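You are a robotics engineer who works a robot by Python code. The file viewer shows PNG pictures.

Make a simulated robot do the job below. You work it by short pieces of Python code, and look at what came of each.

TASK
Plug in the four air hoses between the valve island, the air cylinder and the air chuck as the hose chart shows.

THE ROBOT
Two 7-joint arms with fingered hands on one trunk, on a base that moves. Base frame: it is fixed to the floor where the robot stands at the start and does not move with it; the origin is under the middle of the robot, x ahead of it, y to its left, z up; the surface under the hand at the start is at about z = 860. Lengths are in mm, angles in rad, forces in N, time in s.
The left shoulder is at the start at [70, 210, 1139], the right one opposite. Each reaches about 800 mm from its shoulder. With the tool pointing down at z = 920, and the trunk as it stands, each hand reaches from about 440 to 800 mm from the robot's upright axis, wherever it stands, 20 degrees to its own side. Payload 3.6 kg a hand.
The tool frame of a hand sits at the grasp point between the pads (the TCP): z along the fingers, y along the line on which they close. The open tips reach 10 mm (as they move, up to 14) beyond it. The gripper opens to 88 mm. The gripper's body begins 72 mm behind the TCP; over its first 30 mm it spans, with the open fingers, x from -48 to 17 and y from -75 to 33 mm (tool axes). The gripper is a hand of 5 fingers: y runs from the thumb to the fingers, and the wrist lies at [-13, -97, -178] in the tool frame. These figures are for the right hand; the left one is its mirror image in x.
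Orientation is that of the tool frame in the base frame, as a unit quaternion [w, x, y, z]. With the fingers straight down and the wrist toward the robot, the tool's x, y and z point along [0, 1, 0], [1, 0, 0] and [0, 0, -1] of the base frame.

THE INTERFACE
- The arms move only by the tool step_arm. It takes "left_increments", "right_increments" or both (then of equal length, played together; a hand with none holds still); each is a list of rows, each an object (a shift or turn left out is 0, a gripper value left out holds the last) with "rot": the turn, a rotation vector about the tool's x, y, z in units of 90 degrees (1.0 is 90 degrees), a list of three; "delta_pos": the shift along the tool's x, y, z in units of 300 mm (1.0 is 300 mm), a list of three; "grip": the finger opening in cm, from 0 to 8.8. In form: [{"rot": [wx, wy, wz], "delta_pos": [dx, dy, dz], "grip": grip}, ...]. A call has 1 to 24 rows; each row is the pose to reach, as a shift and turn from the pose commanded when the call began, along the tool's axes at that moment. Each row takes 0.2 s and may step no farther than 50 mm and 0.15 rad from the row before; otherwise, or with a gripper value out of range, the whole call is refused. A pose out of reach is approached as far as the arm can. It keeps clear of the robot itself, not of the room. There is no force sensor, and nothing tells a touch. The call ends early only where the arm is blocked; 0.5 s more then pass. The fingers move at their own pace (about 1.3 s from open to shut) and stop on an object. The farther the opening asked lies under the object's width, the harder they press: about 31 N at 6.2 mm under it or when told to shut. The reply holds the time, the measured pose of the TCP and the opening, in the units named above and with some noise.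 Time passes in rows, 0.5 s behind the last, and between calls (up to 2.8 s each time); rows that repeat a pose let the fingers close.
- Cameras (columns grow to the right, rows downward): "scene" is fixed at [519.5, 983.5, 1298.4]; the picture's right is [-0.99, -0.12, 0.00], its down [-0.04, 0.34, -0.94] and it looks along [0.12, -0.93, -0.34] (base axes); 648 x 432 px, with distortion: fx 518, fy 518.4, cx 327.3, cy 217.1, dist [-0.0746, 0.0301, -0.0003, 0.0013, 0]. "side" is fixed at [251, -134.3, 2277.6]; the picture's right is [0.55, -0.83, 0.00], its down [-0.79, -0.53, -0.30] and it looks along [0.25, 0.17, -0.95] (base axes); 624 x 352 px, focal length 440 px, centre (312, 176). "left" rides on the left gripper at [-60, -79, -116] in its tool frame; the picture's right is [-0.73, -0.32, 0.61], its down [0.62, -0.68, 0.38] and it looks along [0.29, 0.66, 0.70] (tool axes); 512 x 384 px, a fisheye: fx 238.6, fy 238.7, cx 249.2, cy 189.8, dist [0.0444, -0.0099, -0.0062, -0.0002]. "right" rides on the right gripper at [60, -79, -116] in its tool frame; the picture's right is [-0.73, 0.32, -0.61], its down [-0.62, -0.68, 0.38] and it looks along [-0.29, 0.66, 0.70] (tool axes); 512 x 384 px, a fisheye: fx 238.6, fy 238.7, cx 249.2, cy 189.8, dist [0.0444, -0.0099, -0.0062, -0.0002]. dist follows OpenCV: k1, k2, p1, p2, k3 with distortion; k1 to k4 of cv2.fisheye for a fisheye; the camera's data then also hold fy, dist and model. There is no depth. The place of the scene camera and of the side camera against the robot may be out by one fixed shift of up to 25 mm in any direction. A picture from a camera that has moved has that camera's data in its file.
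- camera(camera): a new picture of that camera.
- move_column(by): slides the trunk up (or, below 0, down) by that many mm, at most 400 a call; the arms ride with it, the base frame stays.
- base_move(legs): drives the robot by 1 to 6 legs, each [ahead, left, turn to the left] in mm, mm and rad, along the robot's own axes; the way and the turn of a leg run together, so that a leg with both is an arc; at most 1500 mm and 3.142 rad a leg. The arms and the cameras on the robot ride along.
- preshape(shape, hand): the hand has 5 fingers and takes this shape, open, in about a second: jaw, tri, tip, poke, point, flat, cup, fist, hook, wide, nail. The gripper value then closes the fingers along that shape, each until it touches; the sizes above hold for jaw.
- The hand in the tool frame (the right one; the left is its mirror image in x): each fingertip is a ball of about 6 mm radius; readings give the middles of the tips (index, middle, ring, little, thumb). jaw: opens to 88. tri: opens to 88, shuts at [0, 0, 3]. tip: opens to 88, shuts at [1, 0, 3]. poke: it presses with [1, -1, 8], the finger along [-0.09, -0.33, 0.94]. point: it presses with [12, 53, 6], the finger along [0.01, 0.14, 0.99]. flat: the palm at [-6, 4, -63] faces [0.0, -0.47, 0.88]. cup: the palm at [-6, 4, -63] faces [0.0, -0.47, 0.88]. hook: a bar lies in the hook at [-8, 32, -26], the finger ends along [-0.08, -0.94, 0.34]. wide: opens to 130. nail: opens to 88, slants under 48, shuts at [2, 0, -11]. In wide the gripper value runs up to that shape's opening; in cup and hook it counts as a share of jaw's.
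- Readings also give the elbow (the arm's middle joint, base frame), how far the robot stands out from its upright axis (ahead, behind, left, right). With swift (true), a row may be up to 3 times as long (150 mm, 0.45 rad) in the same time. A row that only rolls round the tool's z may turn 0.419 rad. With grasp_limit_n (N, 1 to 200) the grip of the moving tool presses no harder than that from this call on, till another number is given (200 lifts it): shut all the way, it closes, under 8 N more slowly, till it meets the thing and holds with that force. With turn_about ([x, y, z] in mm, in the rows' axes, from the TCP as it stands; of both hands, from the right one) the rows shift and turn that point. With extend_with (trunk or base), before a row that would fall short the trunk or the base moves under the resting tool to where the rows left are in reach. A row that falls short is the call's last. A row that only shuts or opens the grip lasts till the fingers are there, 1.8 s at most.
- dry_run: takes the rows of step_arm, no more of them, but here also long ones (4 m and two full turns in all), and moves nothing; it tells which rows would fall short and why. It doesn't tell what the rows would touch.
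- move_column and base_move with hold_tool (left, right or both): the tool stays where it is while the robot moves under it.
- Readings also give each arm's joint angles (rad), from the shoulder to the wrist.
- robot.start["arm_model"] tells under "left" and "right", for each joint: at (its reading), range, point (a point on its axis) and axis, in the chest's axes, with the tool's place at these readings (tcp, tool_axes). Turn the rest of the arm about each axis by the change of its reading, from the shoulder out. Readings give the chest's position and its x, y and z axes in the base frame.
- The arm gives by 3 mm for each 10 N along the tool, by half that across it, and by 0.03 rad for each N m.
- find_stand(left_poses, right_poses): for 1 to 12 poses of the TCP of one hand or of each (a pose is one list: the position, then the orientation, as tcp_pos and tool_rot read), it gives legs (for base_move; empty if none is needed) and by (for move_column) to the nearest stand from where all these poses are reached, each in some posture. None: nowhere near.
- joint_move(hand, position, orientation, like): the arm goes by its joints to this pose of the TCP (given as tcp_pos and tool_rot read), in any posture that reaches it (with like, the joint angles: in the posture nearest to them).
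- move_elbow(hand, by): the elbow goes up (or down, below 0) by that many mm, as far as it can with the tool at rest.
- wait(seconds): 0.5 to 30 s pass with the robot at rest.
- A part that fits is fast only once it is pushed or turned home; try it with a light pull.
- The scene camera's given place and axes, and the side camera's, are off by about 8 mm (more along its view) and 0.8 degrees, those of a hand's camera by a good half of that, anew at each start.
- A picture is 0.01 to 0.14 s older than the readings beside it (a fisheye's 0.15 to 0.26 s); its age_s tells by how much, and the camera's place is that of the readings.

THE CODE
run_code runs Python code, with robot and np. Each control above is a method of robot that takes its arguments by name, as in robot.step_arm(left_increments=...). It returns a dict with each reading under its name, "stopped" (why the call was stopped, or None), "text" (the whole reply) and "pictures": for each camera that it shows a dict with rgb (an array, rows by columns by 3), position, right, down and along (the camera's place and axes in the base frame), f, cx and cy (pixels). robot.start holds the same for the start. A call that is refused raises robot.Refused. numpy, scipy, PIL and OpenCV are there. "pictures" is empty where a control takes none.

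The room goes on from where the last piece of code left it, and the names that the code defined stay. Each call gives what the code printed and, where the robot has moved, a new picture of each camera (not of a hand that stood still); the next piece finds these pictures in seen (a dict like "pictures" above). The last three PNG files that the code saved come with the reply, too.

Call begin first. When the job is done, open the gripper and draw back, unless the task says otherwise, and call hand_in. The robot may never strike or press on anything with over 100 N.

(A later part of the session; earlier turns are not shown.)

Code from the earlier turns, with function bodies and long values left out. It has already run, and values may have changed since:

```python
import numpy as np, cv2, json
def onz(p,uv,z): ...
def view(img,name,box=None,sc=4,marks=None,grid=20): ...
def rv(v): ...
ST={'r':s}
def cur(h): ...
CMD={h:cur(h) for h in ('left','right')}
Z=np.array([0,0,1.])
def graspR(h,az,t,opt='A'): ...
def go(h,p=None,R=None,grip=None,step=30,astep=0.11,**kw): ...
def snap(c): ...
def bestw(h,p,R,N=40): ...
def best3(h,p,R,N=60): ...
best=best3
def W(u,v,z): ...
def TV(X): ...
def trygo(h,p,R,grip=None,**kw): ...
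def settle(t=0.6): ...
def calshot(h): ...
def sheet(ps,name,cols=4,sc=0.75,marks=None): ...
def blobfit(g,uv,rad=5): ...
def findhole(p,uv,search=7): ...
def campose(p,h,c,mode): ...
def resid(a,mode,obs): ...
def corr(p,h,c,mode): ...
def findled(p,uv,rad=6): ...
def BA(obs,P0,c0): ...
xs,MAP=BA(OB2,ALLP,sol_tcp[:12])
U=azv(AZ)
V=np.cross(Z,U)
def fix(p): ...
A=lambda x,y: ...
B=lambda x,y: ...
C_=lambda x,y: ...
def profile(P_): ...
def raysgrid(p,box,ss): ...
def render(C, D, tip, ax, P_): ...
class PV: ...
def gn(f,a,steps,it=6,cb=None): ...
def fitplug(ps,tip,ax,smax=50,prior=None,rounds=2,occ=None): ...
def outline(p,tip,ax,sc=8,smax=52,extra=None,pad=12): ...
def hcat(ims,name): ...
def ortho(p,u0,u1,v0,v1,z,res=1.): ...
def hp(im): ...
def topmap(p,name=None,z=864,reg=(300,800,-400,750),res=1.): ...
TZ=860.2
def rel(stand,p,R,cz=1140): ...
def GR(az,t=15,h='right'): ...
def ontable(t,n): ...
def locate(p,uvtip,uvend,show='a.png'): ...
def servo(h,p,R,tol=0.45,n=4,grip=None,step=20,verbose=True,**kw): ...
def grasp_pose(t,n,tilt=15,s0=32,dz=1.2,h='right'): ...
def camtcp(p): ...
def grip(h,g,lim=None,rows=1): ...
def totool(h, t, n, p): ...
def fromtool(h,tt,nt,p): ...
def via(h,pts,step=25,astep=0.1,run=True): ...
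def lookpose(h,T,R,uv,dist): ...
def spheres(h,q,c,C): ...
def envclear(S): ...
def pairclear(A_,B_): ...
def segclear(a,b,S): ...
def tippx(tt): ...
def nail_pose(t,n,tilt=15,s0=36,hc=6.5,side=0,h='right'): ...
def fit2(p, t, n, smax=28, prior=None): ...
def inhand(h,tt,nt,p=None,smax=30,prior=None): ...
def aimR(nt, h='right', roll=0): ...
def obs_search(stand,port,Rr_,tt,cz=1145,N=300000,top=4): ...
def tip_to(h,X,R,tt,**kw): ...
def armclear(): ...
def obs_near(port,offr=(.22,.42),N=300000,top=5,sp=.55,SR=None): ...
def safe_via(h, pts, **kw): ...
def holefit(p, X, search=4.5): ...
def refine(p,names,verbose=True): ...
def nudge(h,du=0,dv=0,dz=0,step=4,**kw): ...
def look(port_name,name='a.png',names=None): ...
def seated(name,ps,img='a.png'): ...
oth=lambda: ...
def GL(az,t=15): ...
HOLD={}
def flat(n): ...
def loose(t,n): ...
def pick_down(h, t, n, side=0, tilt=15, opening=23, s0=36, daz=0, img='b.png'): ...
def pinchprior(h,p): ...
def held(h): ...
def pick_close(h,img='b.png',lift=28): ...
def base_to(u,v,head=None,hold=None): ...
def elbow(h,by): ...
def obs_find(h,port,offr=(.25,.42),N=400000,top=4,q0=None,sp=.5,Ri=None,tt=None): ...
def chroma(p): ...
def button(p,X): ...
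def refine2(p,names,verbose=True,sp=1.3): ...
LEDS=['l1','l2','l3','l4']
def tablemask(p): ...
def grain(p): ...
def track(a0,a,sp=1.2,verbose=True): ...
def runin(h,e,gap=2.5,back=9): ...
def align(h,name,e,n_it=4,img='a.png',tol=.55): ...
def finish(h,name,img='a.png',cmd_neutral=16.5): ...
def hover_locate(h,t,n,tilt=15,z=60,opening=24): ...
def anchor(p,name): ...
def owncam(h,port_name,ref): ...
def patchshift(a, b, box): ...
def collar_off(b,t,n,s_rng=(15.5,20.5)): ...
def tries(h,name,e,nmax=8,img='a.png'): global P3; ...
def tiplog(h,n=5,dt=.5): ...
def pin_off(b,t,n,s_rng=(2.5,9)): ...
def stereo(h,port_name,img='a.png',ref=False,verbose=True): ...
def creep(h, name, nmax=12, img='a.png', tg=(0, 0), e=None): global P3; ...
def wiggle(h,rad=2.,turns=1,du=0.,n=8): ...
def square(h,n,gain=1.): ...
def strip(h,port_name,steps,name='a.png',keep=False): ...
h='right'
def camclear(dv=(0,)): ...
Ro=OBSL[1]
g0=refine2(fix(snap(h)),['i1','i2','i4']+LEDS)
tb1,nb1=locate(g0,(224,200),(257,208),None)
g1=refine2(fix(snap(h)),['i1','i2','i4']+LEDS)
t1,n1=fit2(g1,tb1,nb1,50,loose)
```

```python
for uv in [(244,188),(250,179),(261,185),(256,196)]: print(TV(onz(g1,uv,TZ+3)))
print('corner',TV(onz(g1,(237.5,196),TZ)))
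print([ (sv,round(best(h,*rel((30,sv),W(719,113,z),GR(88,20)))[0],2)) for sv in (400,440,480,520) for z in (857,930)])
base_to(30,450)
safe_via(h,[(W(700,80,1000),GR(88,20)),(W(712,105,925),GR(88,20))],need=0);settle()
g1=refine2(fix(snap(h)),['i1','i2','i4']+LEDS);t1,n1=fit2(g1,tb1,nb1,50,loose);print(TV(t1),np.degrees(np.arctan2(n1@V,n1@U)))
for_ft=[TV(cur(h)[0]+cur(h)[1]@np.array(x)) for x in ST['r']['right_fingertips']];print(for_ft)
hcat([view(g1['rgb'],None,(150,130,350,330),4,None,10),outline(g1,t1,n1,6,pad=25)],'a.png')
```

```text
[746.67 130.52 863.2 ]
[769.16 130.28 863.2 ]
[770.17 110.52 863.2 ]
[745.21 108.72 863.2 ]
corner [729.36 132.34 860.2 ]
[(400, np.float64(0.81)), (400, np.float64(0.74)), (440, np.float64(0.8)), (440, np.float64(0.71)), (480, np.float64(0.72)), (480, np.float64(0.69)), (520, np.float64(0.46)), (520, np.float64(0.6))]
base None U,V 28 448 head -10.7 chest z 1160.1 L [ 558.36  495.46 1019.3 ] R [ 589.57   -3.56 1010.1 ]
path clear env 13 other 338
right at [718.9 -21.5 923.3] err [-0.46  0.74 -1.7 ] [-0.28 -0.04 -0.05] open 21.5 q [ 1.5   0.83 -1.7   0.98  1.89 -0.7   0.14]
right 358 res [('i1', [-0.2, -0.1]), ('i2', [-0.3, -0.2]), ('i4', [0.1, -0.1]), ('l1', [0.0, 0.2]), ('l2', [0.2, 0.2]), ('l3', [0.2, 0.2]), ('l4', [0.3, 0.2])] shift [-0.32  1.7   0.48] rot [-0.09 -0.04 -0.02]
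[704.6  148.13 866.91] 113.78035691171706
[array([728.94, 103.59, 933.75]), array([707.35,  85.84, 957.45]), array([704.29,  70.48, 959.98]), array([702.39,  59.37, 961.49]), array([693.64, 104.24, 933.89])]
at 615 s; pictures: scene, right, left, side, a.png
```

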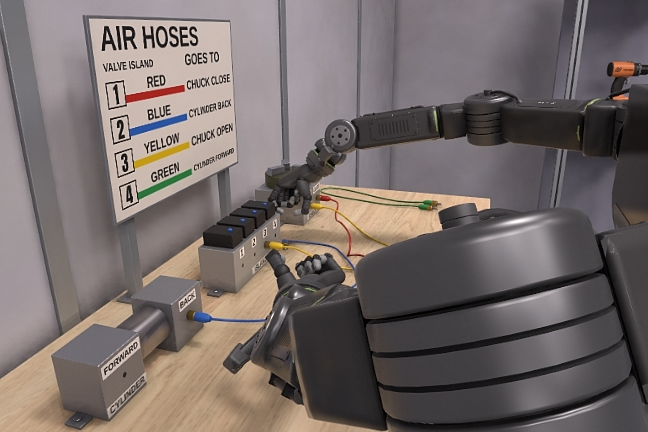

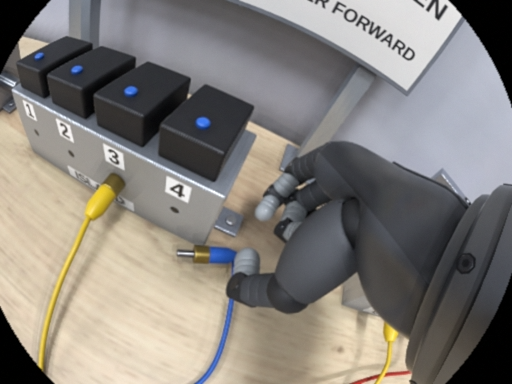

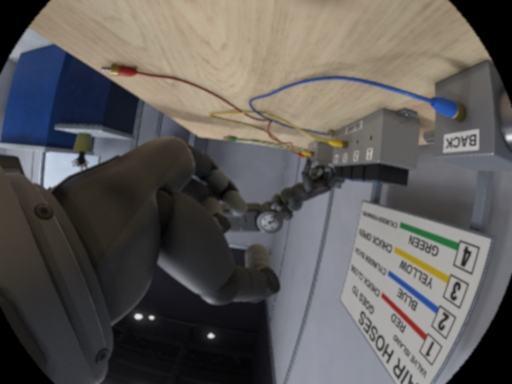

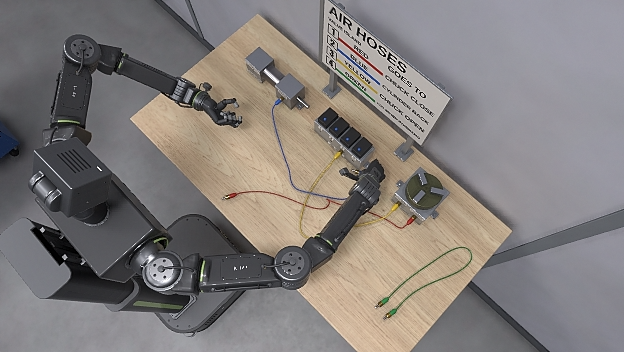

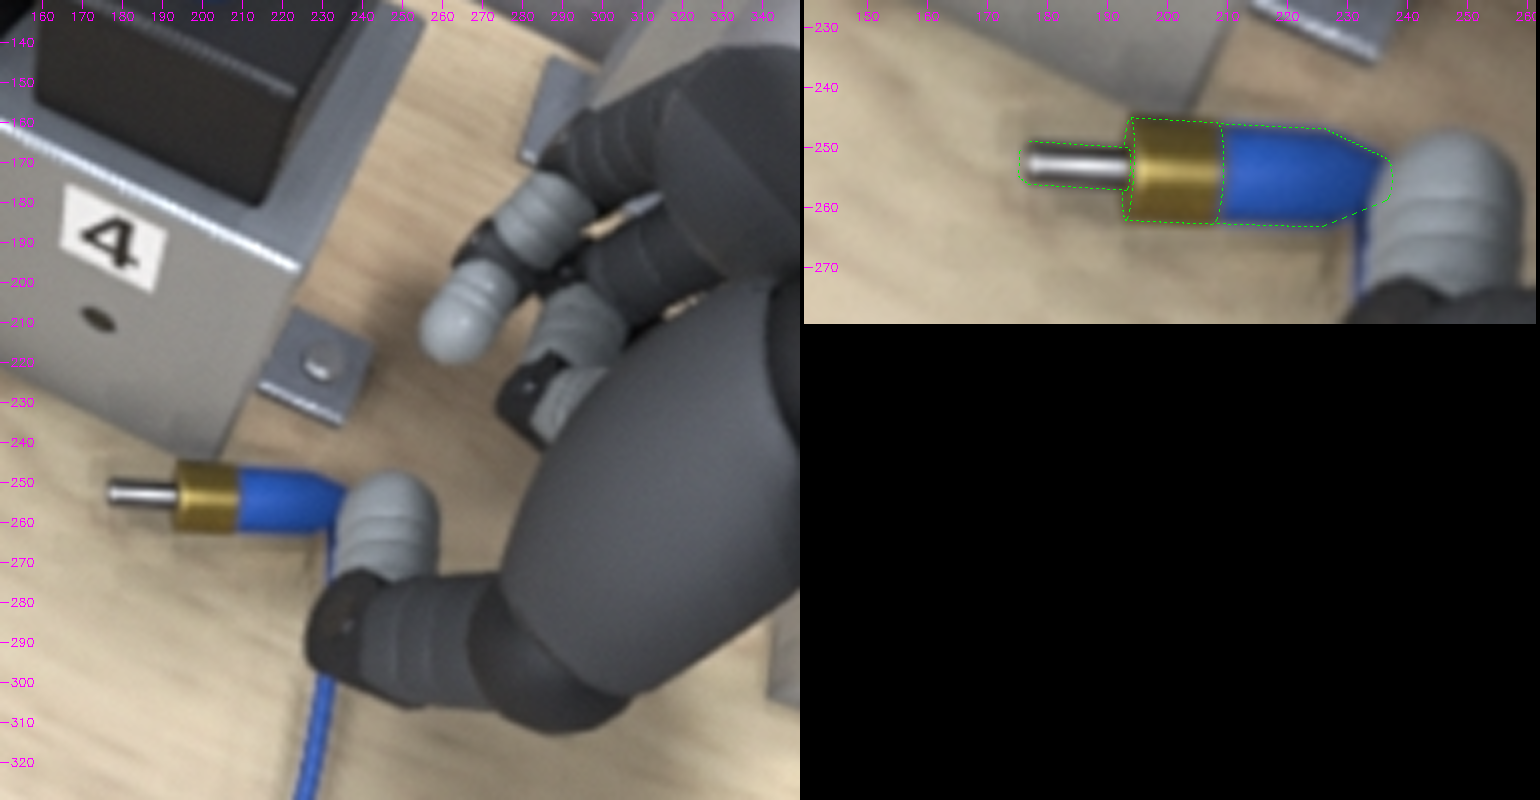

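```python
gR=GR(92,20);c=W(718.5,113.5,TZ+7.5);gp=c-gR@np.array([2,0,-11.])
go(h,gp+Z*22,gR,step=10);settle()
g2=fix(snap(h));print([TV(cur(h)[0]+cur(h)[1]@np.array(x)) for x in np.array(ST['r']['right_fingertips'])[[0,4]]])
go(h,gp,gR,step=3);g3=fix(snap(h))
hcat([view(g['rgb'],None,(170,160,320,310),5,None,10) for g in (g2,g3)],'a.png')
```

```text
right at [727.9 -11.9 876.9] err [ 0.38  1.26 -1.78] [ 0.06 -0.34 -0.22] open 21.5 q [ 1.38  0.74 -1.66  0.82  2.03 -0.67 -0.09]
[array([736.08, 115.62, 887.31]), array([700.82, 113.91, 887.31])]
right at [728.3 -12.3 857.9] err [0.78 0.86 1.22] [-0.03 -0.57 -0.26] open 21.5 q [ 1.33  0.71 -1.62  0.76  2.05 -0.65 -0.15]
at 619 s; pictures: scene, right, side, a.png
```

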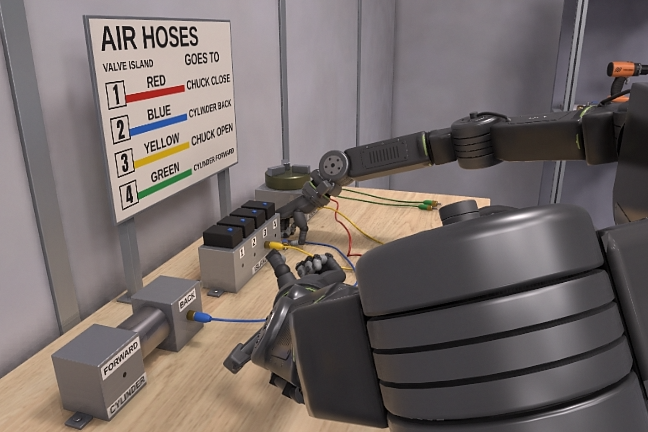

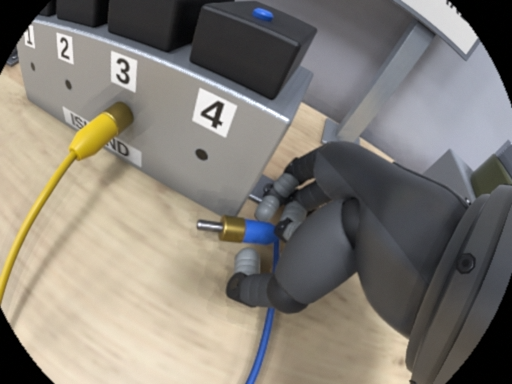

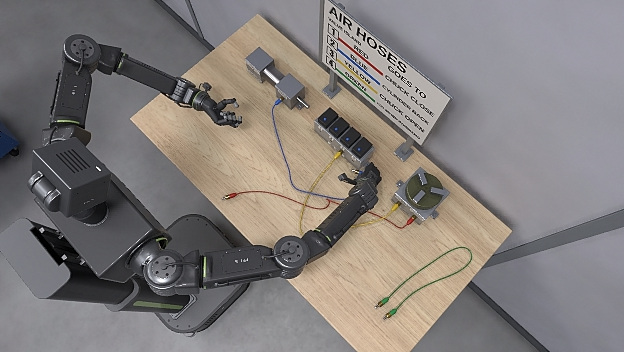

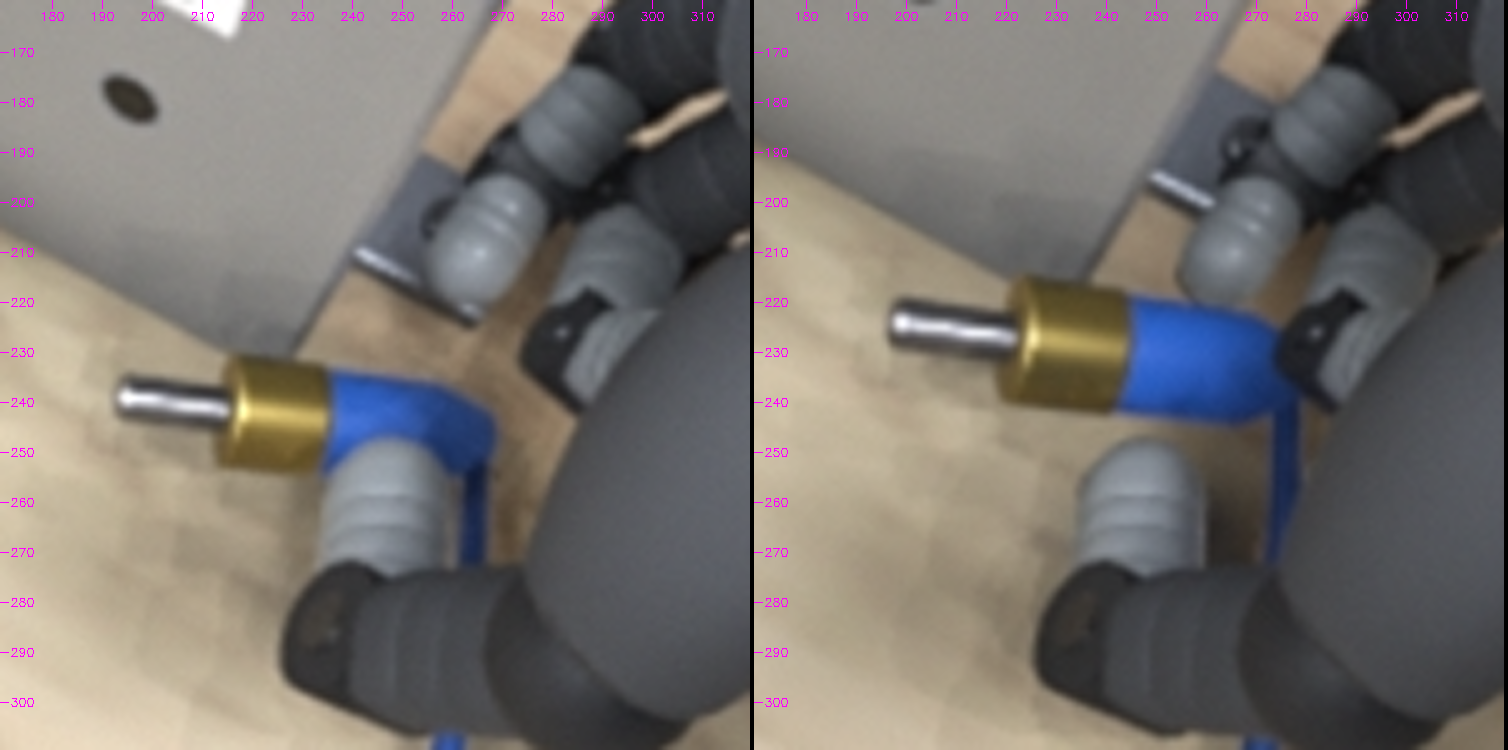

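```python
nudge(h,-24,0,0,step=3);settle(.5)
g3=fix(snap(h));t3,n3=fit2(g3,t1-U*15,rv(Z*np.radians(-15))@n1,40,loose);print(TV(t3),np.degrees(np.arctan2(n3@V,n3@U)),totool(h,t3,n3,g3))
hcat([view(g3['rgb'],None,(170,160,320,310),5,None,10),outline(g3,t3,n3,5,pad=25)],'a.png')
```

```text
right at [704.9  -8.5 856. ] err [ 1.    0.42 -0.68] [-0.17 -0.24 -0.2 ] open 22.1 q [ 1.37  0.83 -1.72  0.98  2.01 -0.58 -0.03]
[683.85 145.23 867.31] 114.81438746777506 (array([ 31.76, -10.56,  -0.54]), array([ 0.87, -0.39,  0.29]))
at 622 s; pictures: scene, right, side, a.png
```

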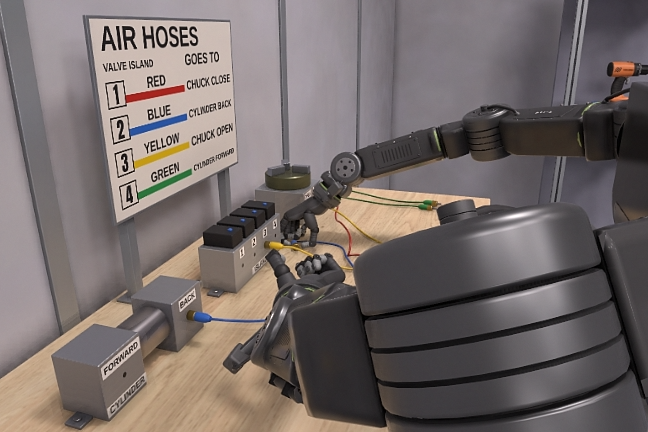

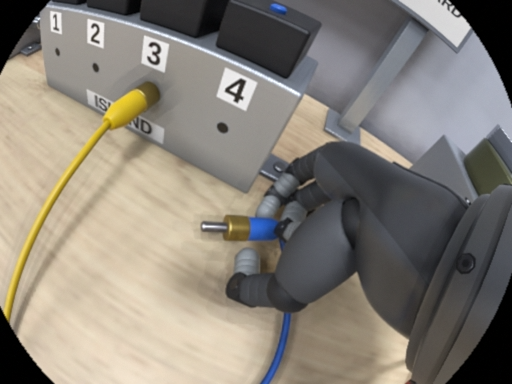

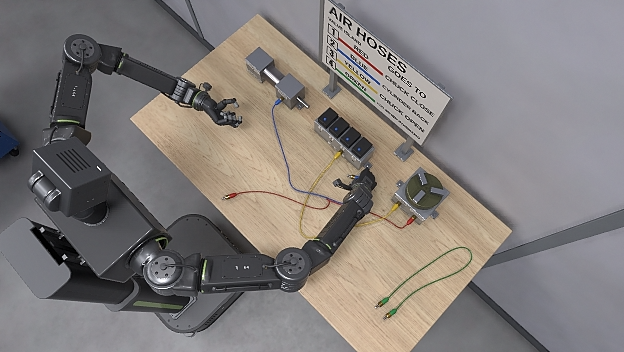

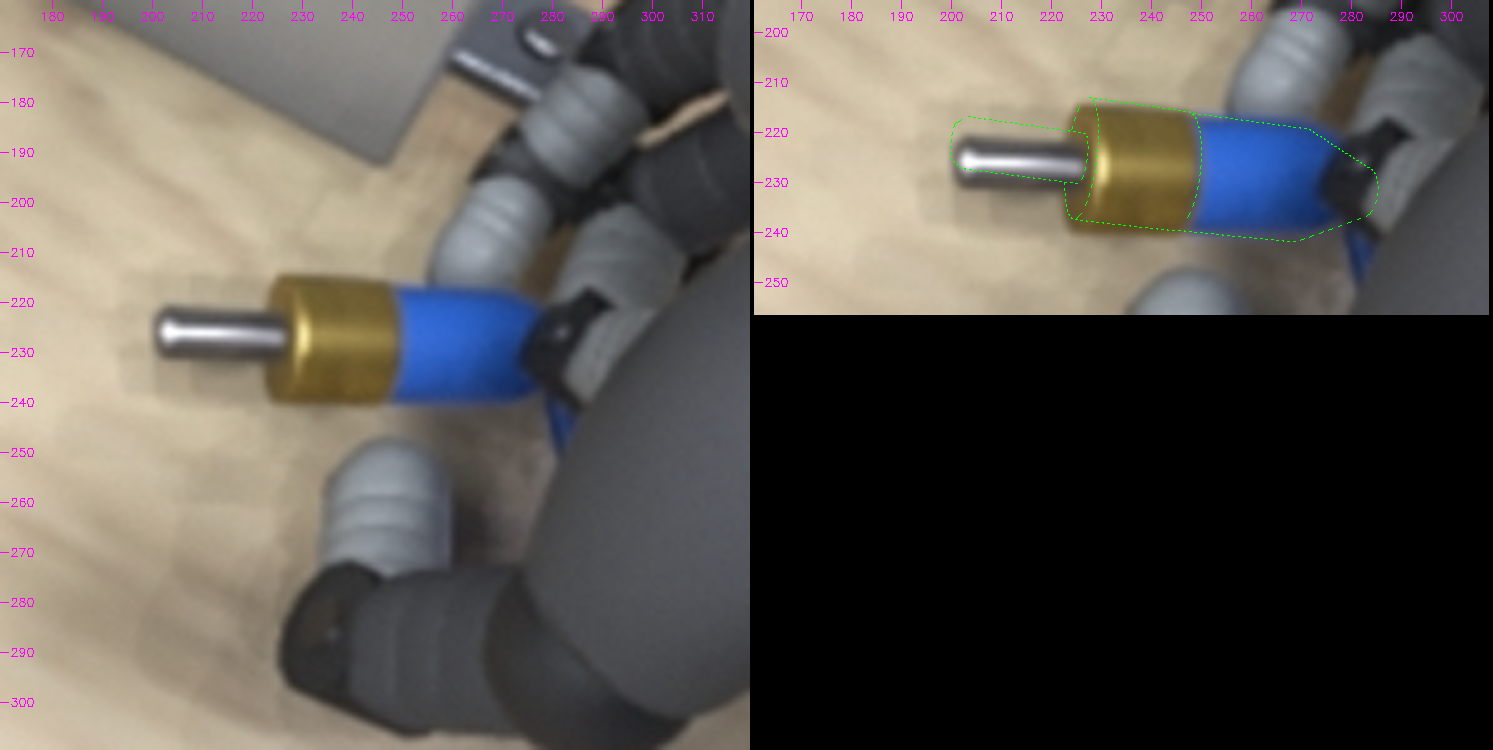

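```python
nudge(h,-18,-3,0,step=3);nudge(h,3,0,25,step=5);settle(.5)
g3=fix(snap(h));t3,n3=fit2(g3,t3-U*19-V*3,rv(Z*np.radians(5))@n3,50,loose);t3,n3=fit2(g3,t3,n3,50,loose);print(TV(t3),np.degrees(np.arctan2(n3@V,n3@U)))
hcat([view(g3['rgb'],None,(170,160,320,310),5,None,10),outline(g3,t3,n3,5,pad=25)],'a.png')
```

```text
right at [685.6  -8.3 857.4] err [-0.05  0.4   0.72] [-0.02 -0.41 -0.23] open 22.1 q [ 1.39  0.9  -1.75  1.1   1.96 -0.54  0.04]
right at [689.8  -8.9 881. ] err [ 1.2   0.33 -0.68] [ 0.06 -0.37 -0.06] open 21.9 q [ 1.43  0.91 -1.75  1.11  1.94 -0.59  0.08]
[664.05 144.85 872.78] 103.95674632730857
at 625 s; pictures: scene, right, side, a.png
```

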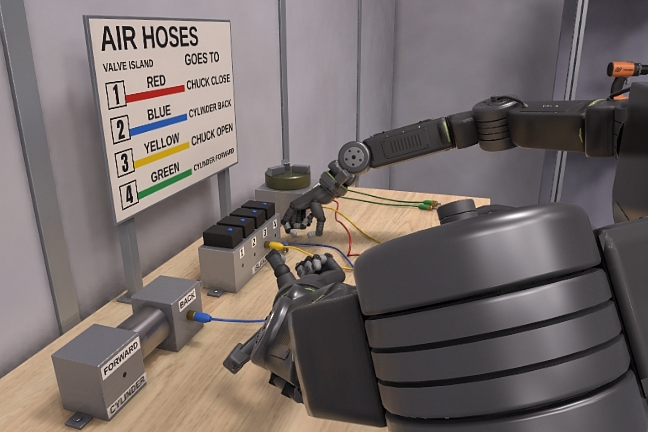

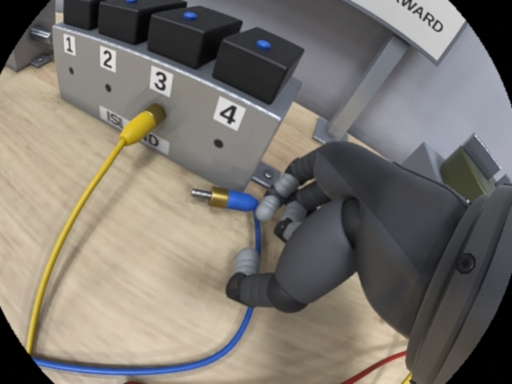

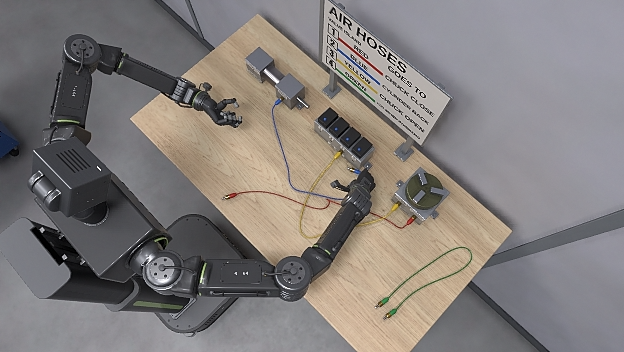

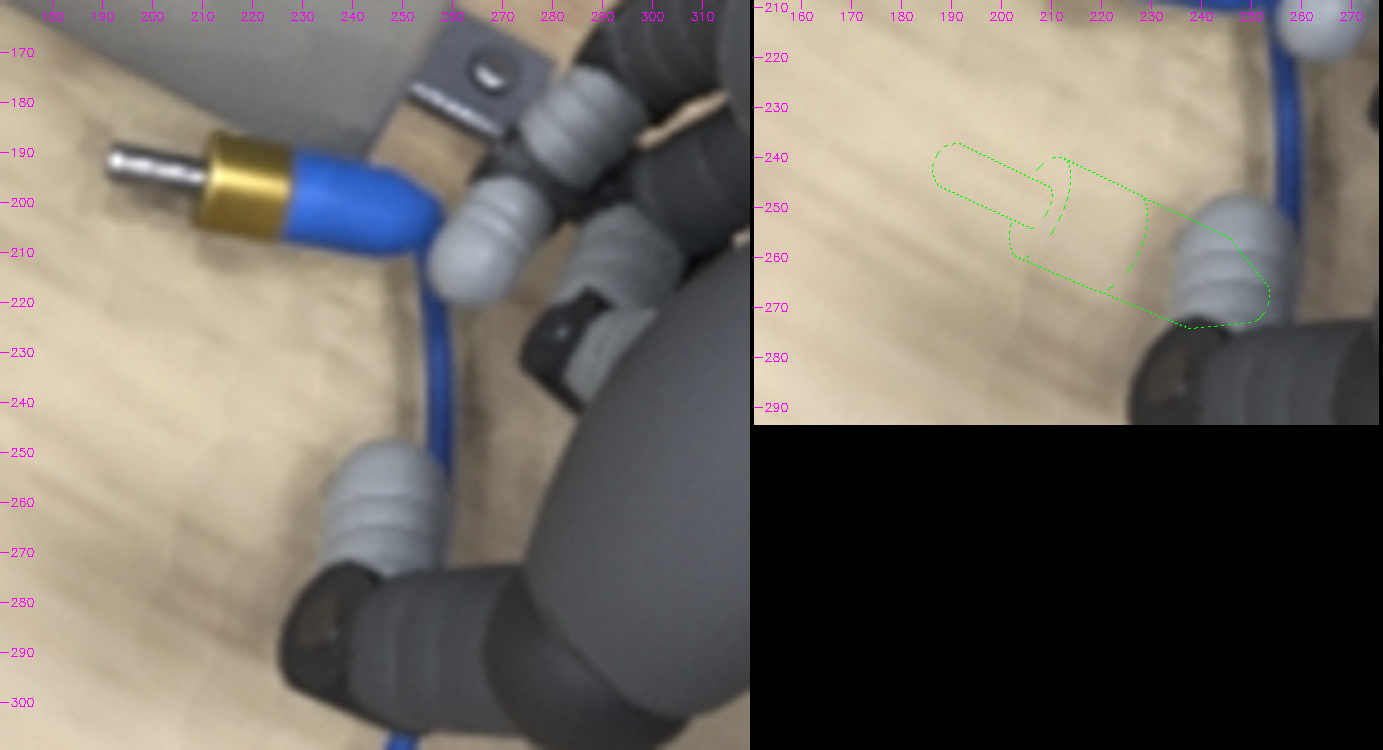

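```python
t1,n1=locate(g3,(191,191),(258,204),'b.png')
c=t1-n1*36.5;print(TV(c));c[2]=TZ+7.0
az=np.degrees(np.arctan2(n1@V,n1@U))
gR=GR(92,20);c=c-V*max(0,c@V-118);gp=c-gR@np.array([2,0,-11.])
go(h,gp+Z*25,gR,step=8);settle()
g2=fix(snap(h));print([TV(cur(h)[0]+cur(h)[1]@np.array(x)) for x in np.array(ST['r']['right_fingertips'])[[0,4]]])
hcat([view(g['rgb'],None,(170,160,320,310),5,None,10) for g in (g2,)],'a.png')
```

```text
tip [700.92 162.73 866.96] az 111.04321047209095 pitch -0.617795286533409
[714.02 128.67 867.35]
right at [725.2  -7.3 880. ] err [ 1.29  0.64 -1.18] [ 0.06 -0.37 -0.06] open 21.9 q [ 1.39  0.77 -1.67  0.88  2.   -0.65 -0.04]
[array([731.91, 119.71, 890.11]), array([697.45, 117.93, 890.1 ])]
at 628 s; pictures: scene, right, side, b.png, a.png
```

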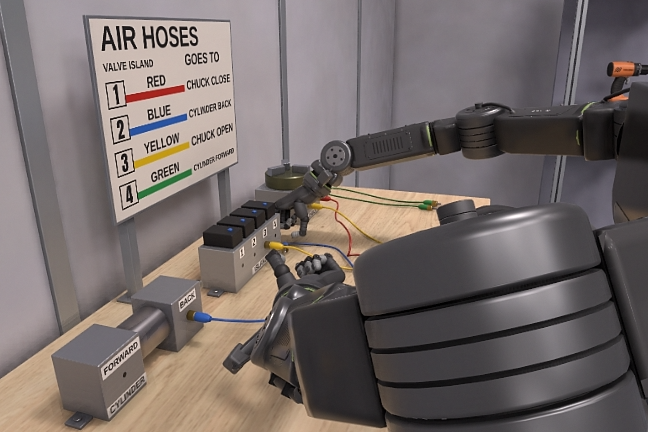

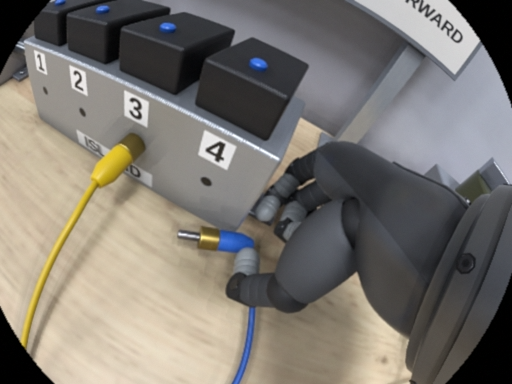

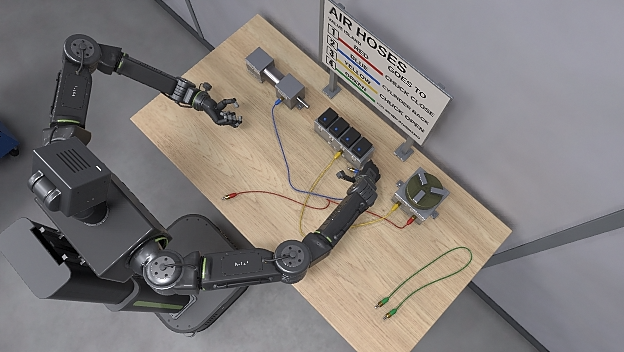

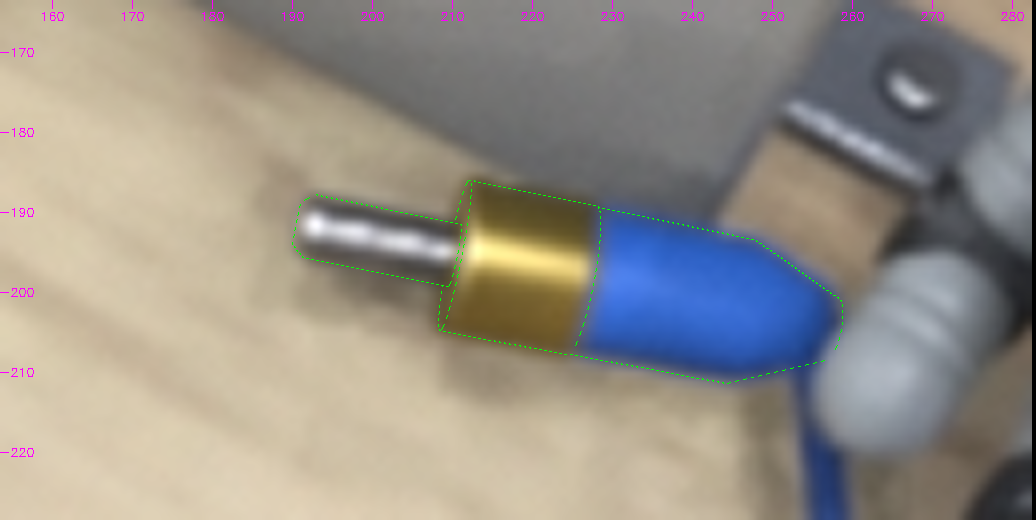

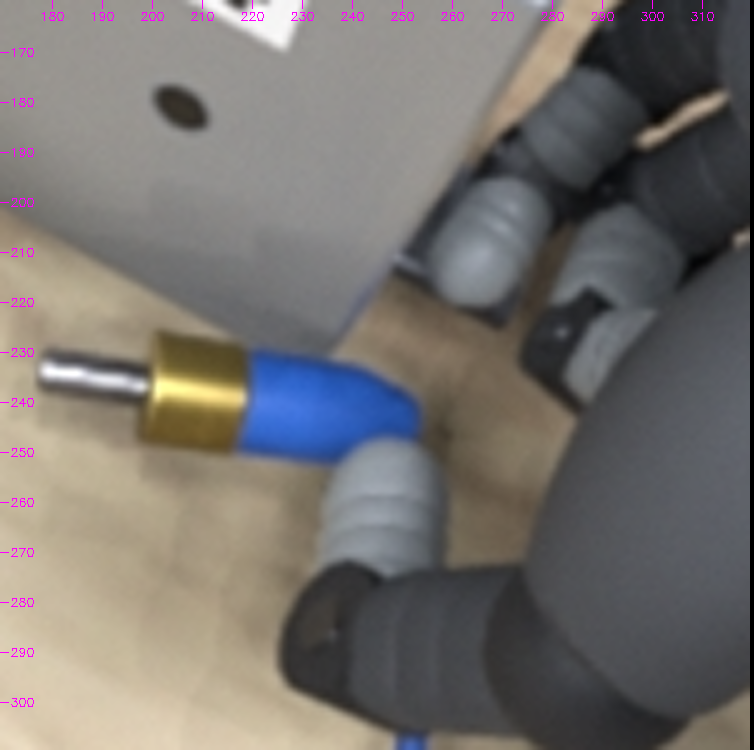

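```python
gR=GR(86,20);c=W(714.5,120,TZ+7.0);gp=c-gR@np.array([2,0,-11.])
go(h,gp+Z*14,gR,step=6,verbose=False);go(h,gp,gR,step=3);g2=fix(snap(h))
nudge(h,-26,0,0,step=3);settle(.5);g3=fix(snap(h))
print([TV(cur(h)[0]+cur(h)[1]@np.array(x)) for x in np.array(ST['r']['right_fingertips'])[[0,4]]])
hcat([view(g['rgb'],None,(170,160,320,310),5,None,10) for g in (g2,g3)],'a.png')
```

```text
right at [724.9  -5.9 857.4] err [-0.02  0.19  1.22] [ 0.01 -0.11 -0.21] open 22.2 q [ 1.43  0.76 -1.83  0.93  1.98 -0.53  0.15]
right at [701.1  -0.8 855.2] err [ 1.77  0.71 -0.98] [ 0.01 -0.11 -0.21] open 21.9 q [ 1.48  0.86 -1.9   1.12  1.87 -0.47  0.3 ]
[array([707.24, 118.82, 865.94]), array([672.16, 121.78, 866.66])]
at 633 s; pictures: scene, right, side, a.png
```

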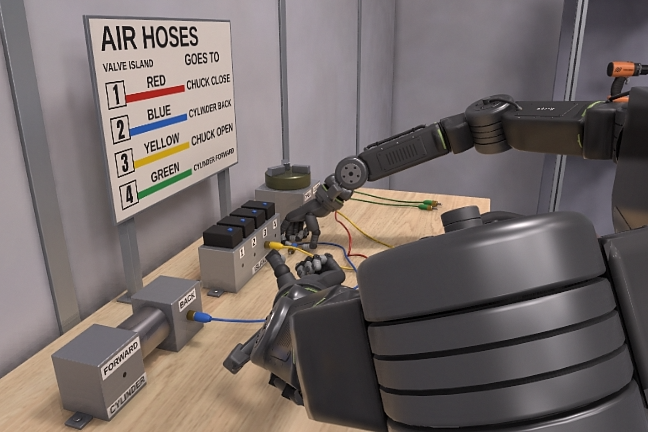

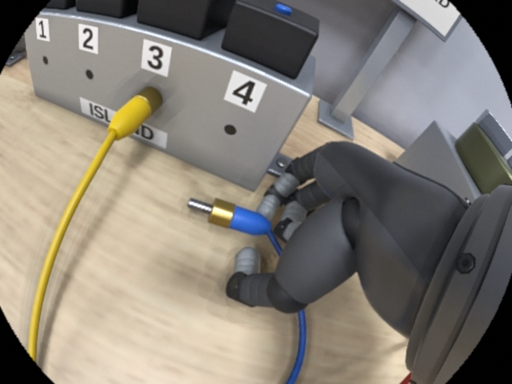

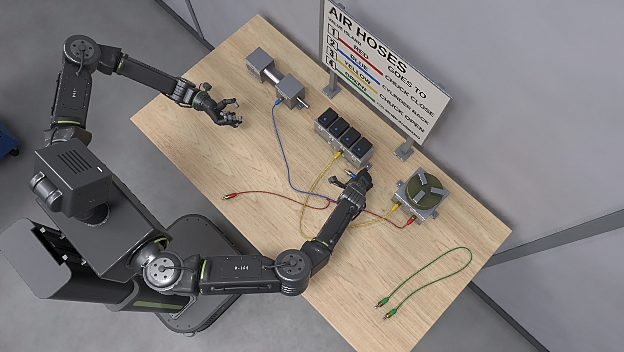

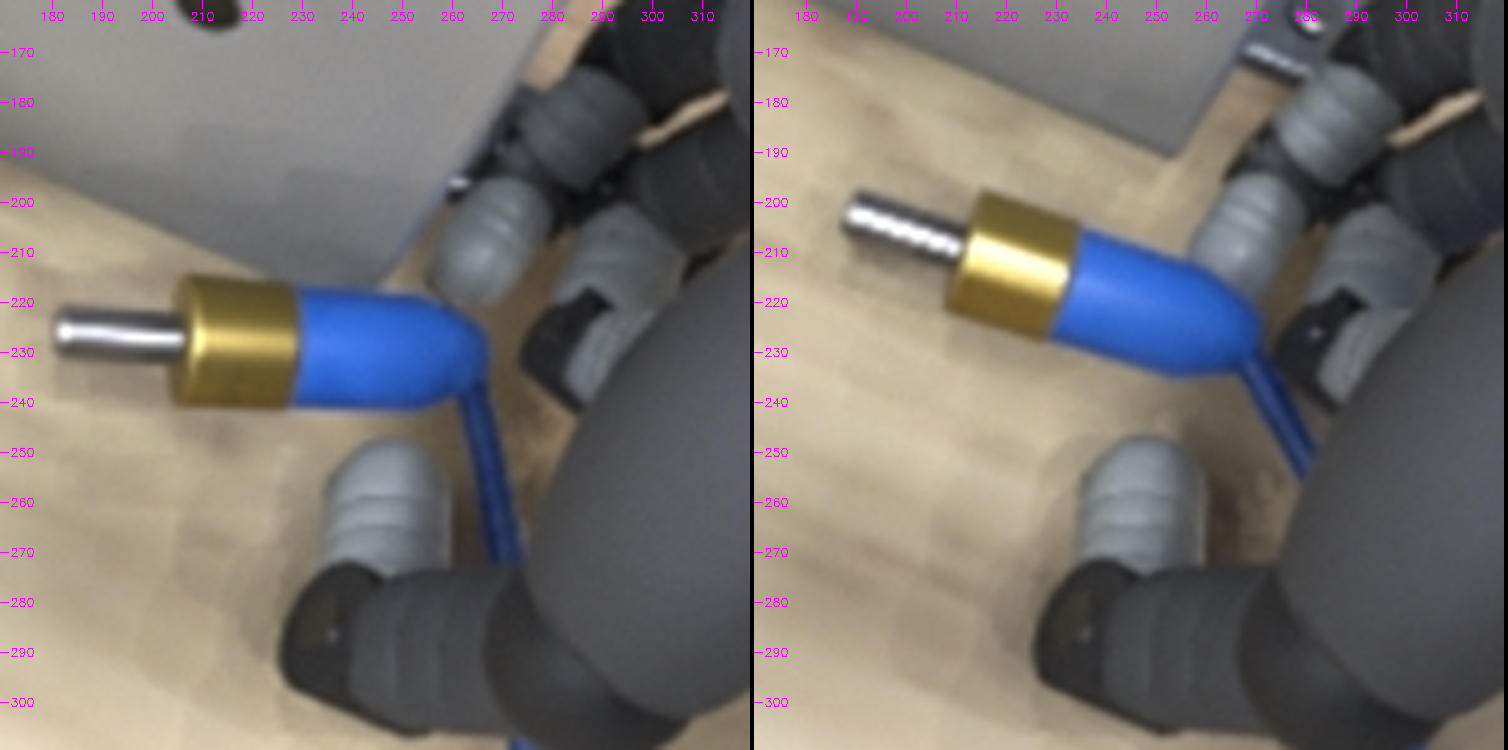

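```python
nudge(h,-20,1,0,step=3,verbose=False);nudge(h,-2,7,0,step=2);settle(.5);g3=fix(snap(h))
hcat([view(g['rgb'],None,(170,160,320,310),5,None,10) for g in (g3,)],'a.png')
```

```text
right at [680.4  11.6 855. ] err [ 1.31  1.35 -1.18] [ 0.01 -0.11 -0.21] open 22.1 q [ 1.53  0.93 -1.98  1.28  1.73 -0.42  0.48]
at 636 s; pictures: scene, right, side, a.png
```

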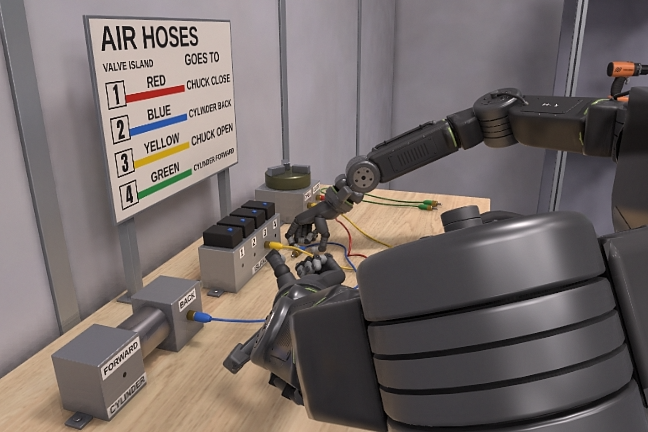

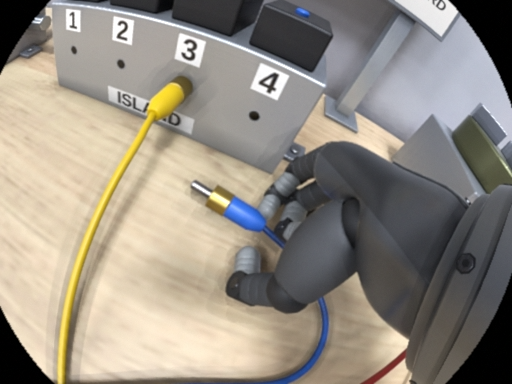

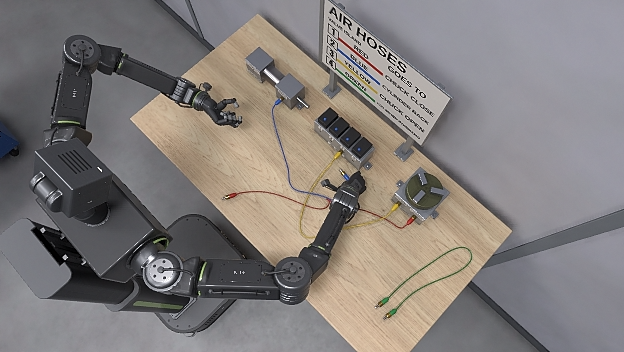

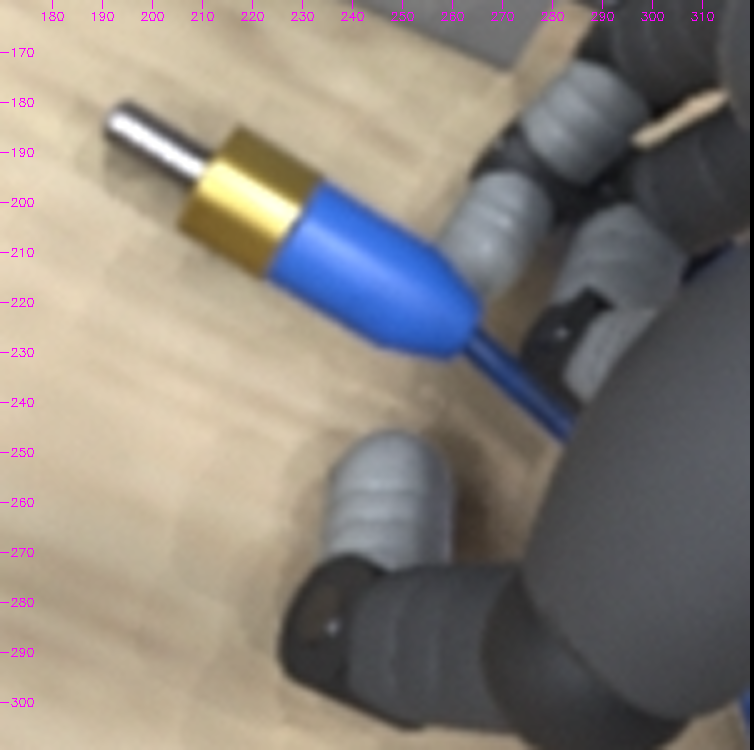

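```python
t3,n3=locate(g3,(192,182),(263,227),None)
def lowpose(t,n,s0=36,hc=7.0,tilt=20,side=0):
    R=graspR(h,np.degrees(np.arctan2(n[1],n[0])),tilt);c=t-n*s0+np.cross(n,Z)*side;c[2]=TZ+hc;return c-R@np.array([2,0,-11.]),R
p1,R1=lowpose(t3,flat(n3),45);p2,R2=lowpose(t3,flat(n3),36)
print(TV(p1),TV(p2),TV(CMD[h][0]))
go(h,p1,R1,step=2,astep=.05,verbose=False);go(h,p2,R2,step=2);settle(.5)
g3=fix(snap(h));t3,n3=fit2(g3,t3,n3,40,loose);print(TV(t3),totool(h,t3,n3,g3))
hcat([view(g3['rgb'],None,(170,160,320,310),5,None,10),outline(g3,t3,n3,5,pad=25)],'a.png')
```

```text
tip [681.07 176.84 866.52] az 79.45423275676002 pitch -1.8202790297848017
[673.18 134.45 856.18] [674.82 143.3  856.18] [666.63 129.88 856.18]
right at [688.4  22.6 856.3] err [-1.12  0.59  0.12] [-0.05 -0.04 -0.15] open 23.0 q [ 1.57  0.87 -2.07  1.31  1.44 -0.39  0.92]
[682.14 178.59 866.4 ] (array([36.99,  1.4 ,  2.6 ]), array([ 0.92, -0.06,  0.39]))
at 640 s; pictures: scene, right, side, a.png
```

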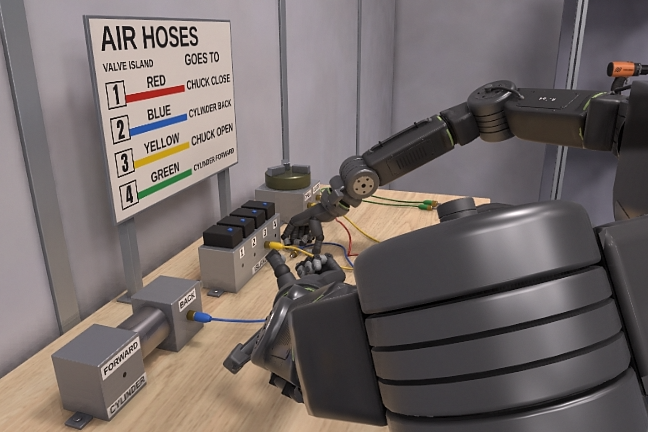

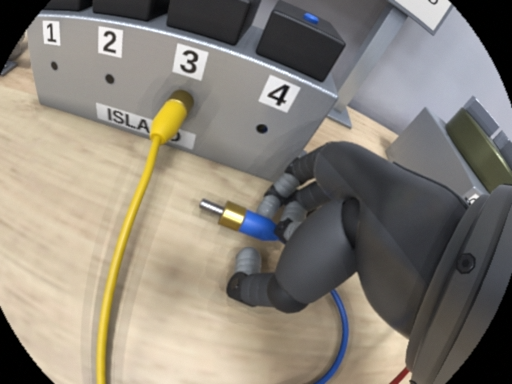

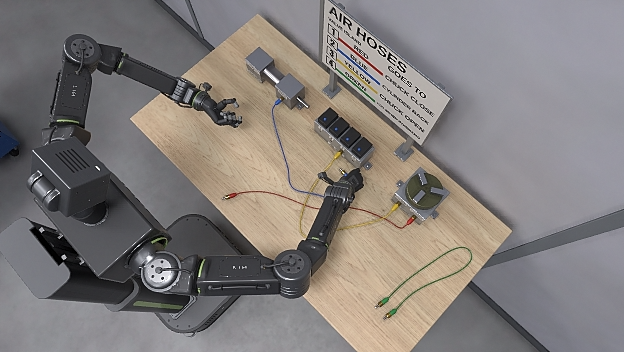

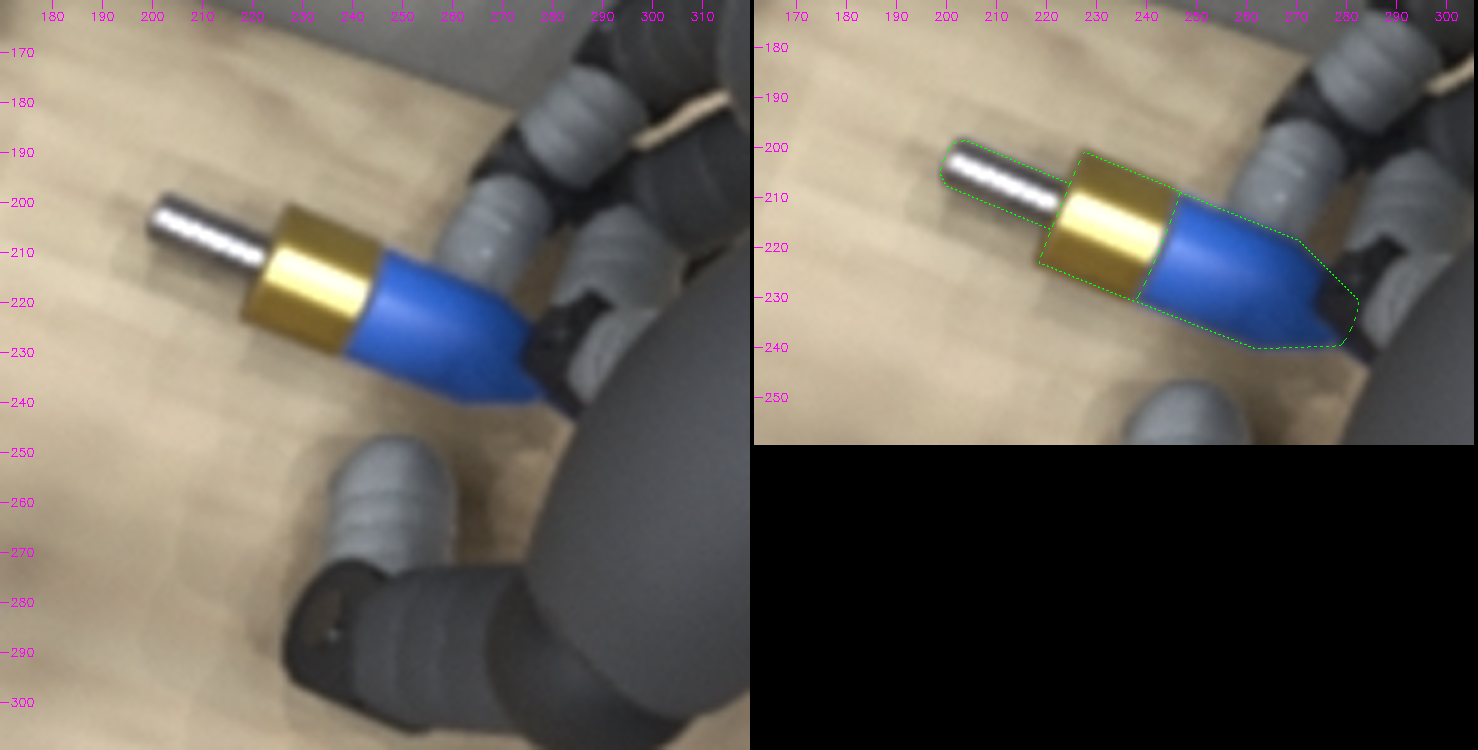

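```python
go(h,CMD[h][0]-Z*2.6+flat(n3)*1.0,step=1.5);HOLD[h]=(np.array([36,-1,1.8]),np.array([.92,-.04,.39]));HOLD['ims']=[]
pick_close(h)
```

```text
right at [688.7  22.9 856.2] err [-1.12 -0.07  2.62] [-0.13  0.05 -0.04] open 22.6 q [ 1.57  0.87 -2.07  1.3   1.44 -0.39  0.91]
grip None 16.2 [[2.1, 13.7, -11.2], [-6.8, -3.0, -38.9], [2.1, -12.5, -11.6]] err [0.92 1.01 2.02]
in hand tip [35.48 -5.54  4.82] px [194.99 213.73] yaw -8.3 pitch 26.9 finger offs [[11.4, 2.2], [-12.2, -0.2]] open 12.0
grip None 11.5 [[1.5, 11.6, -10.8], [-6.7, -3.0, -46.0], [2.1, -12.5, -11.6]] err [-0.43  1.18 -1.48]
in hand tip [35.39 -5.31  4.81] px [195.29 213.52] yaw -8.3 pitch 27.1 finger offs [[11.2, 2.3], [-12.3, -0.1]] open 11.5
at 644 s; pictures: scene, right, side, b.png
```

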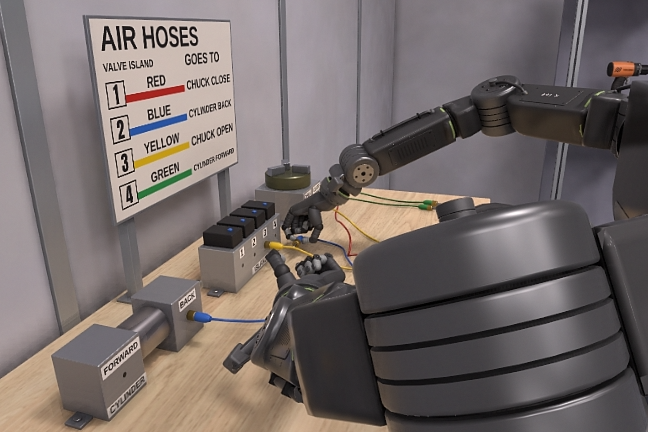

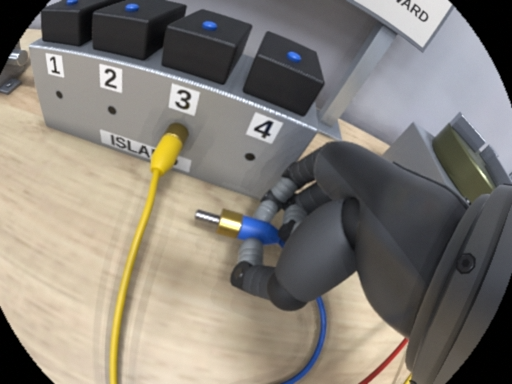

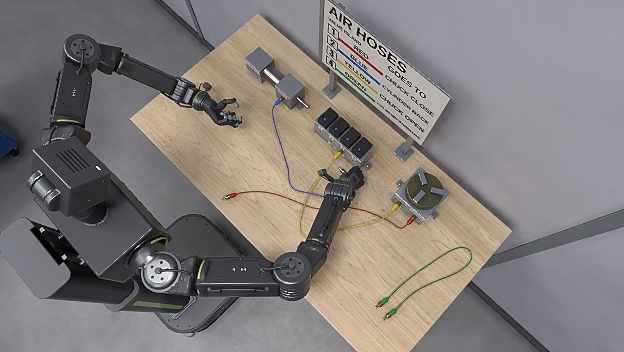

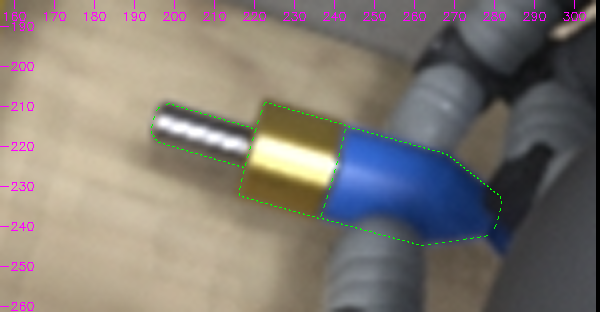

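```python
via(h,[(W(645,150,915),GR(78,20)),(W(615,200,922),GR(70,20))],step=12)
base_to(30,725,hold='right');i1=held(h)
tt,nt=HOLD[h];Ri=aimR(nt,h);X=MAP['i2']
via(h,[(W(595,250,915),GR(45,22))],step=12);i2=held(h)
tt,nt=HOLD[h];Ri=aimR(nt,h)
print(bestw(h,X-U*65-Ri@tt,Ri),bestw(h,X+U*18-Ri@tt,Ri))
hcat([i1,i2],'b.png');topmap(snap('side'),'a.png');armclear()
```

```text
right at [641.3  89.9 920.6] err [ 0.66  1.52 -1.4 ] [-0.02 -0.06 -0.16] open 11.5 q [ 1.69  1.01 -1.98  1.82  0.89 -0.79  1.62]
base None U,V 34 728 head -10.7 chest z 1163.4 L [ 561.28  773.94 1019.  ] R [615.29 201.6  920.8 ]
in hand tip [35.2  -5.27  4.96] px [195.47 213.73] yaw -9.0 pitch 27.1 finger offs [[10.7, 2.1], [-11.1, -0.2]] open 11.4
right at [630.4 139.3 914.9] err [ 0.63 -1.82 -0.1 ] [-0.09  0.08  0.25] open 10.3 q [ 1.62  1.35 -1.91  1.62  0.98 -0.72  1.5 ]
in hand tip [35.58 -4.94  5.43] px [194.86 213.17] yaw -8.2 pitch 27.1 finger offs [[11.2, 2.3], [-11.0, -0.4]] open 10.3
(np.float64(0.15318565338216783), array([ 1.74,  0.93, -2.22,  1.48,  0.9 , -1.26,  2.69])) (np.float64(0.31434744646031887), array([ 1.63,  0.64, -2.23,  0.95,  1.12, -1.1 ,  2.48]))
clear env L 105 R 54 pair 411
at 654 s; pictures: scene, right, left, side, b.png, a.png
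```

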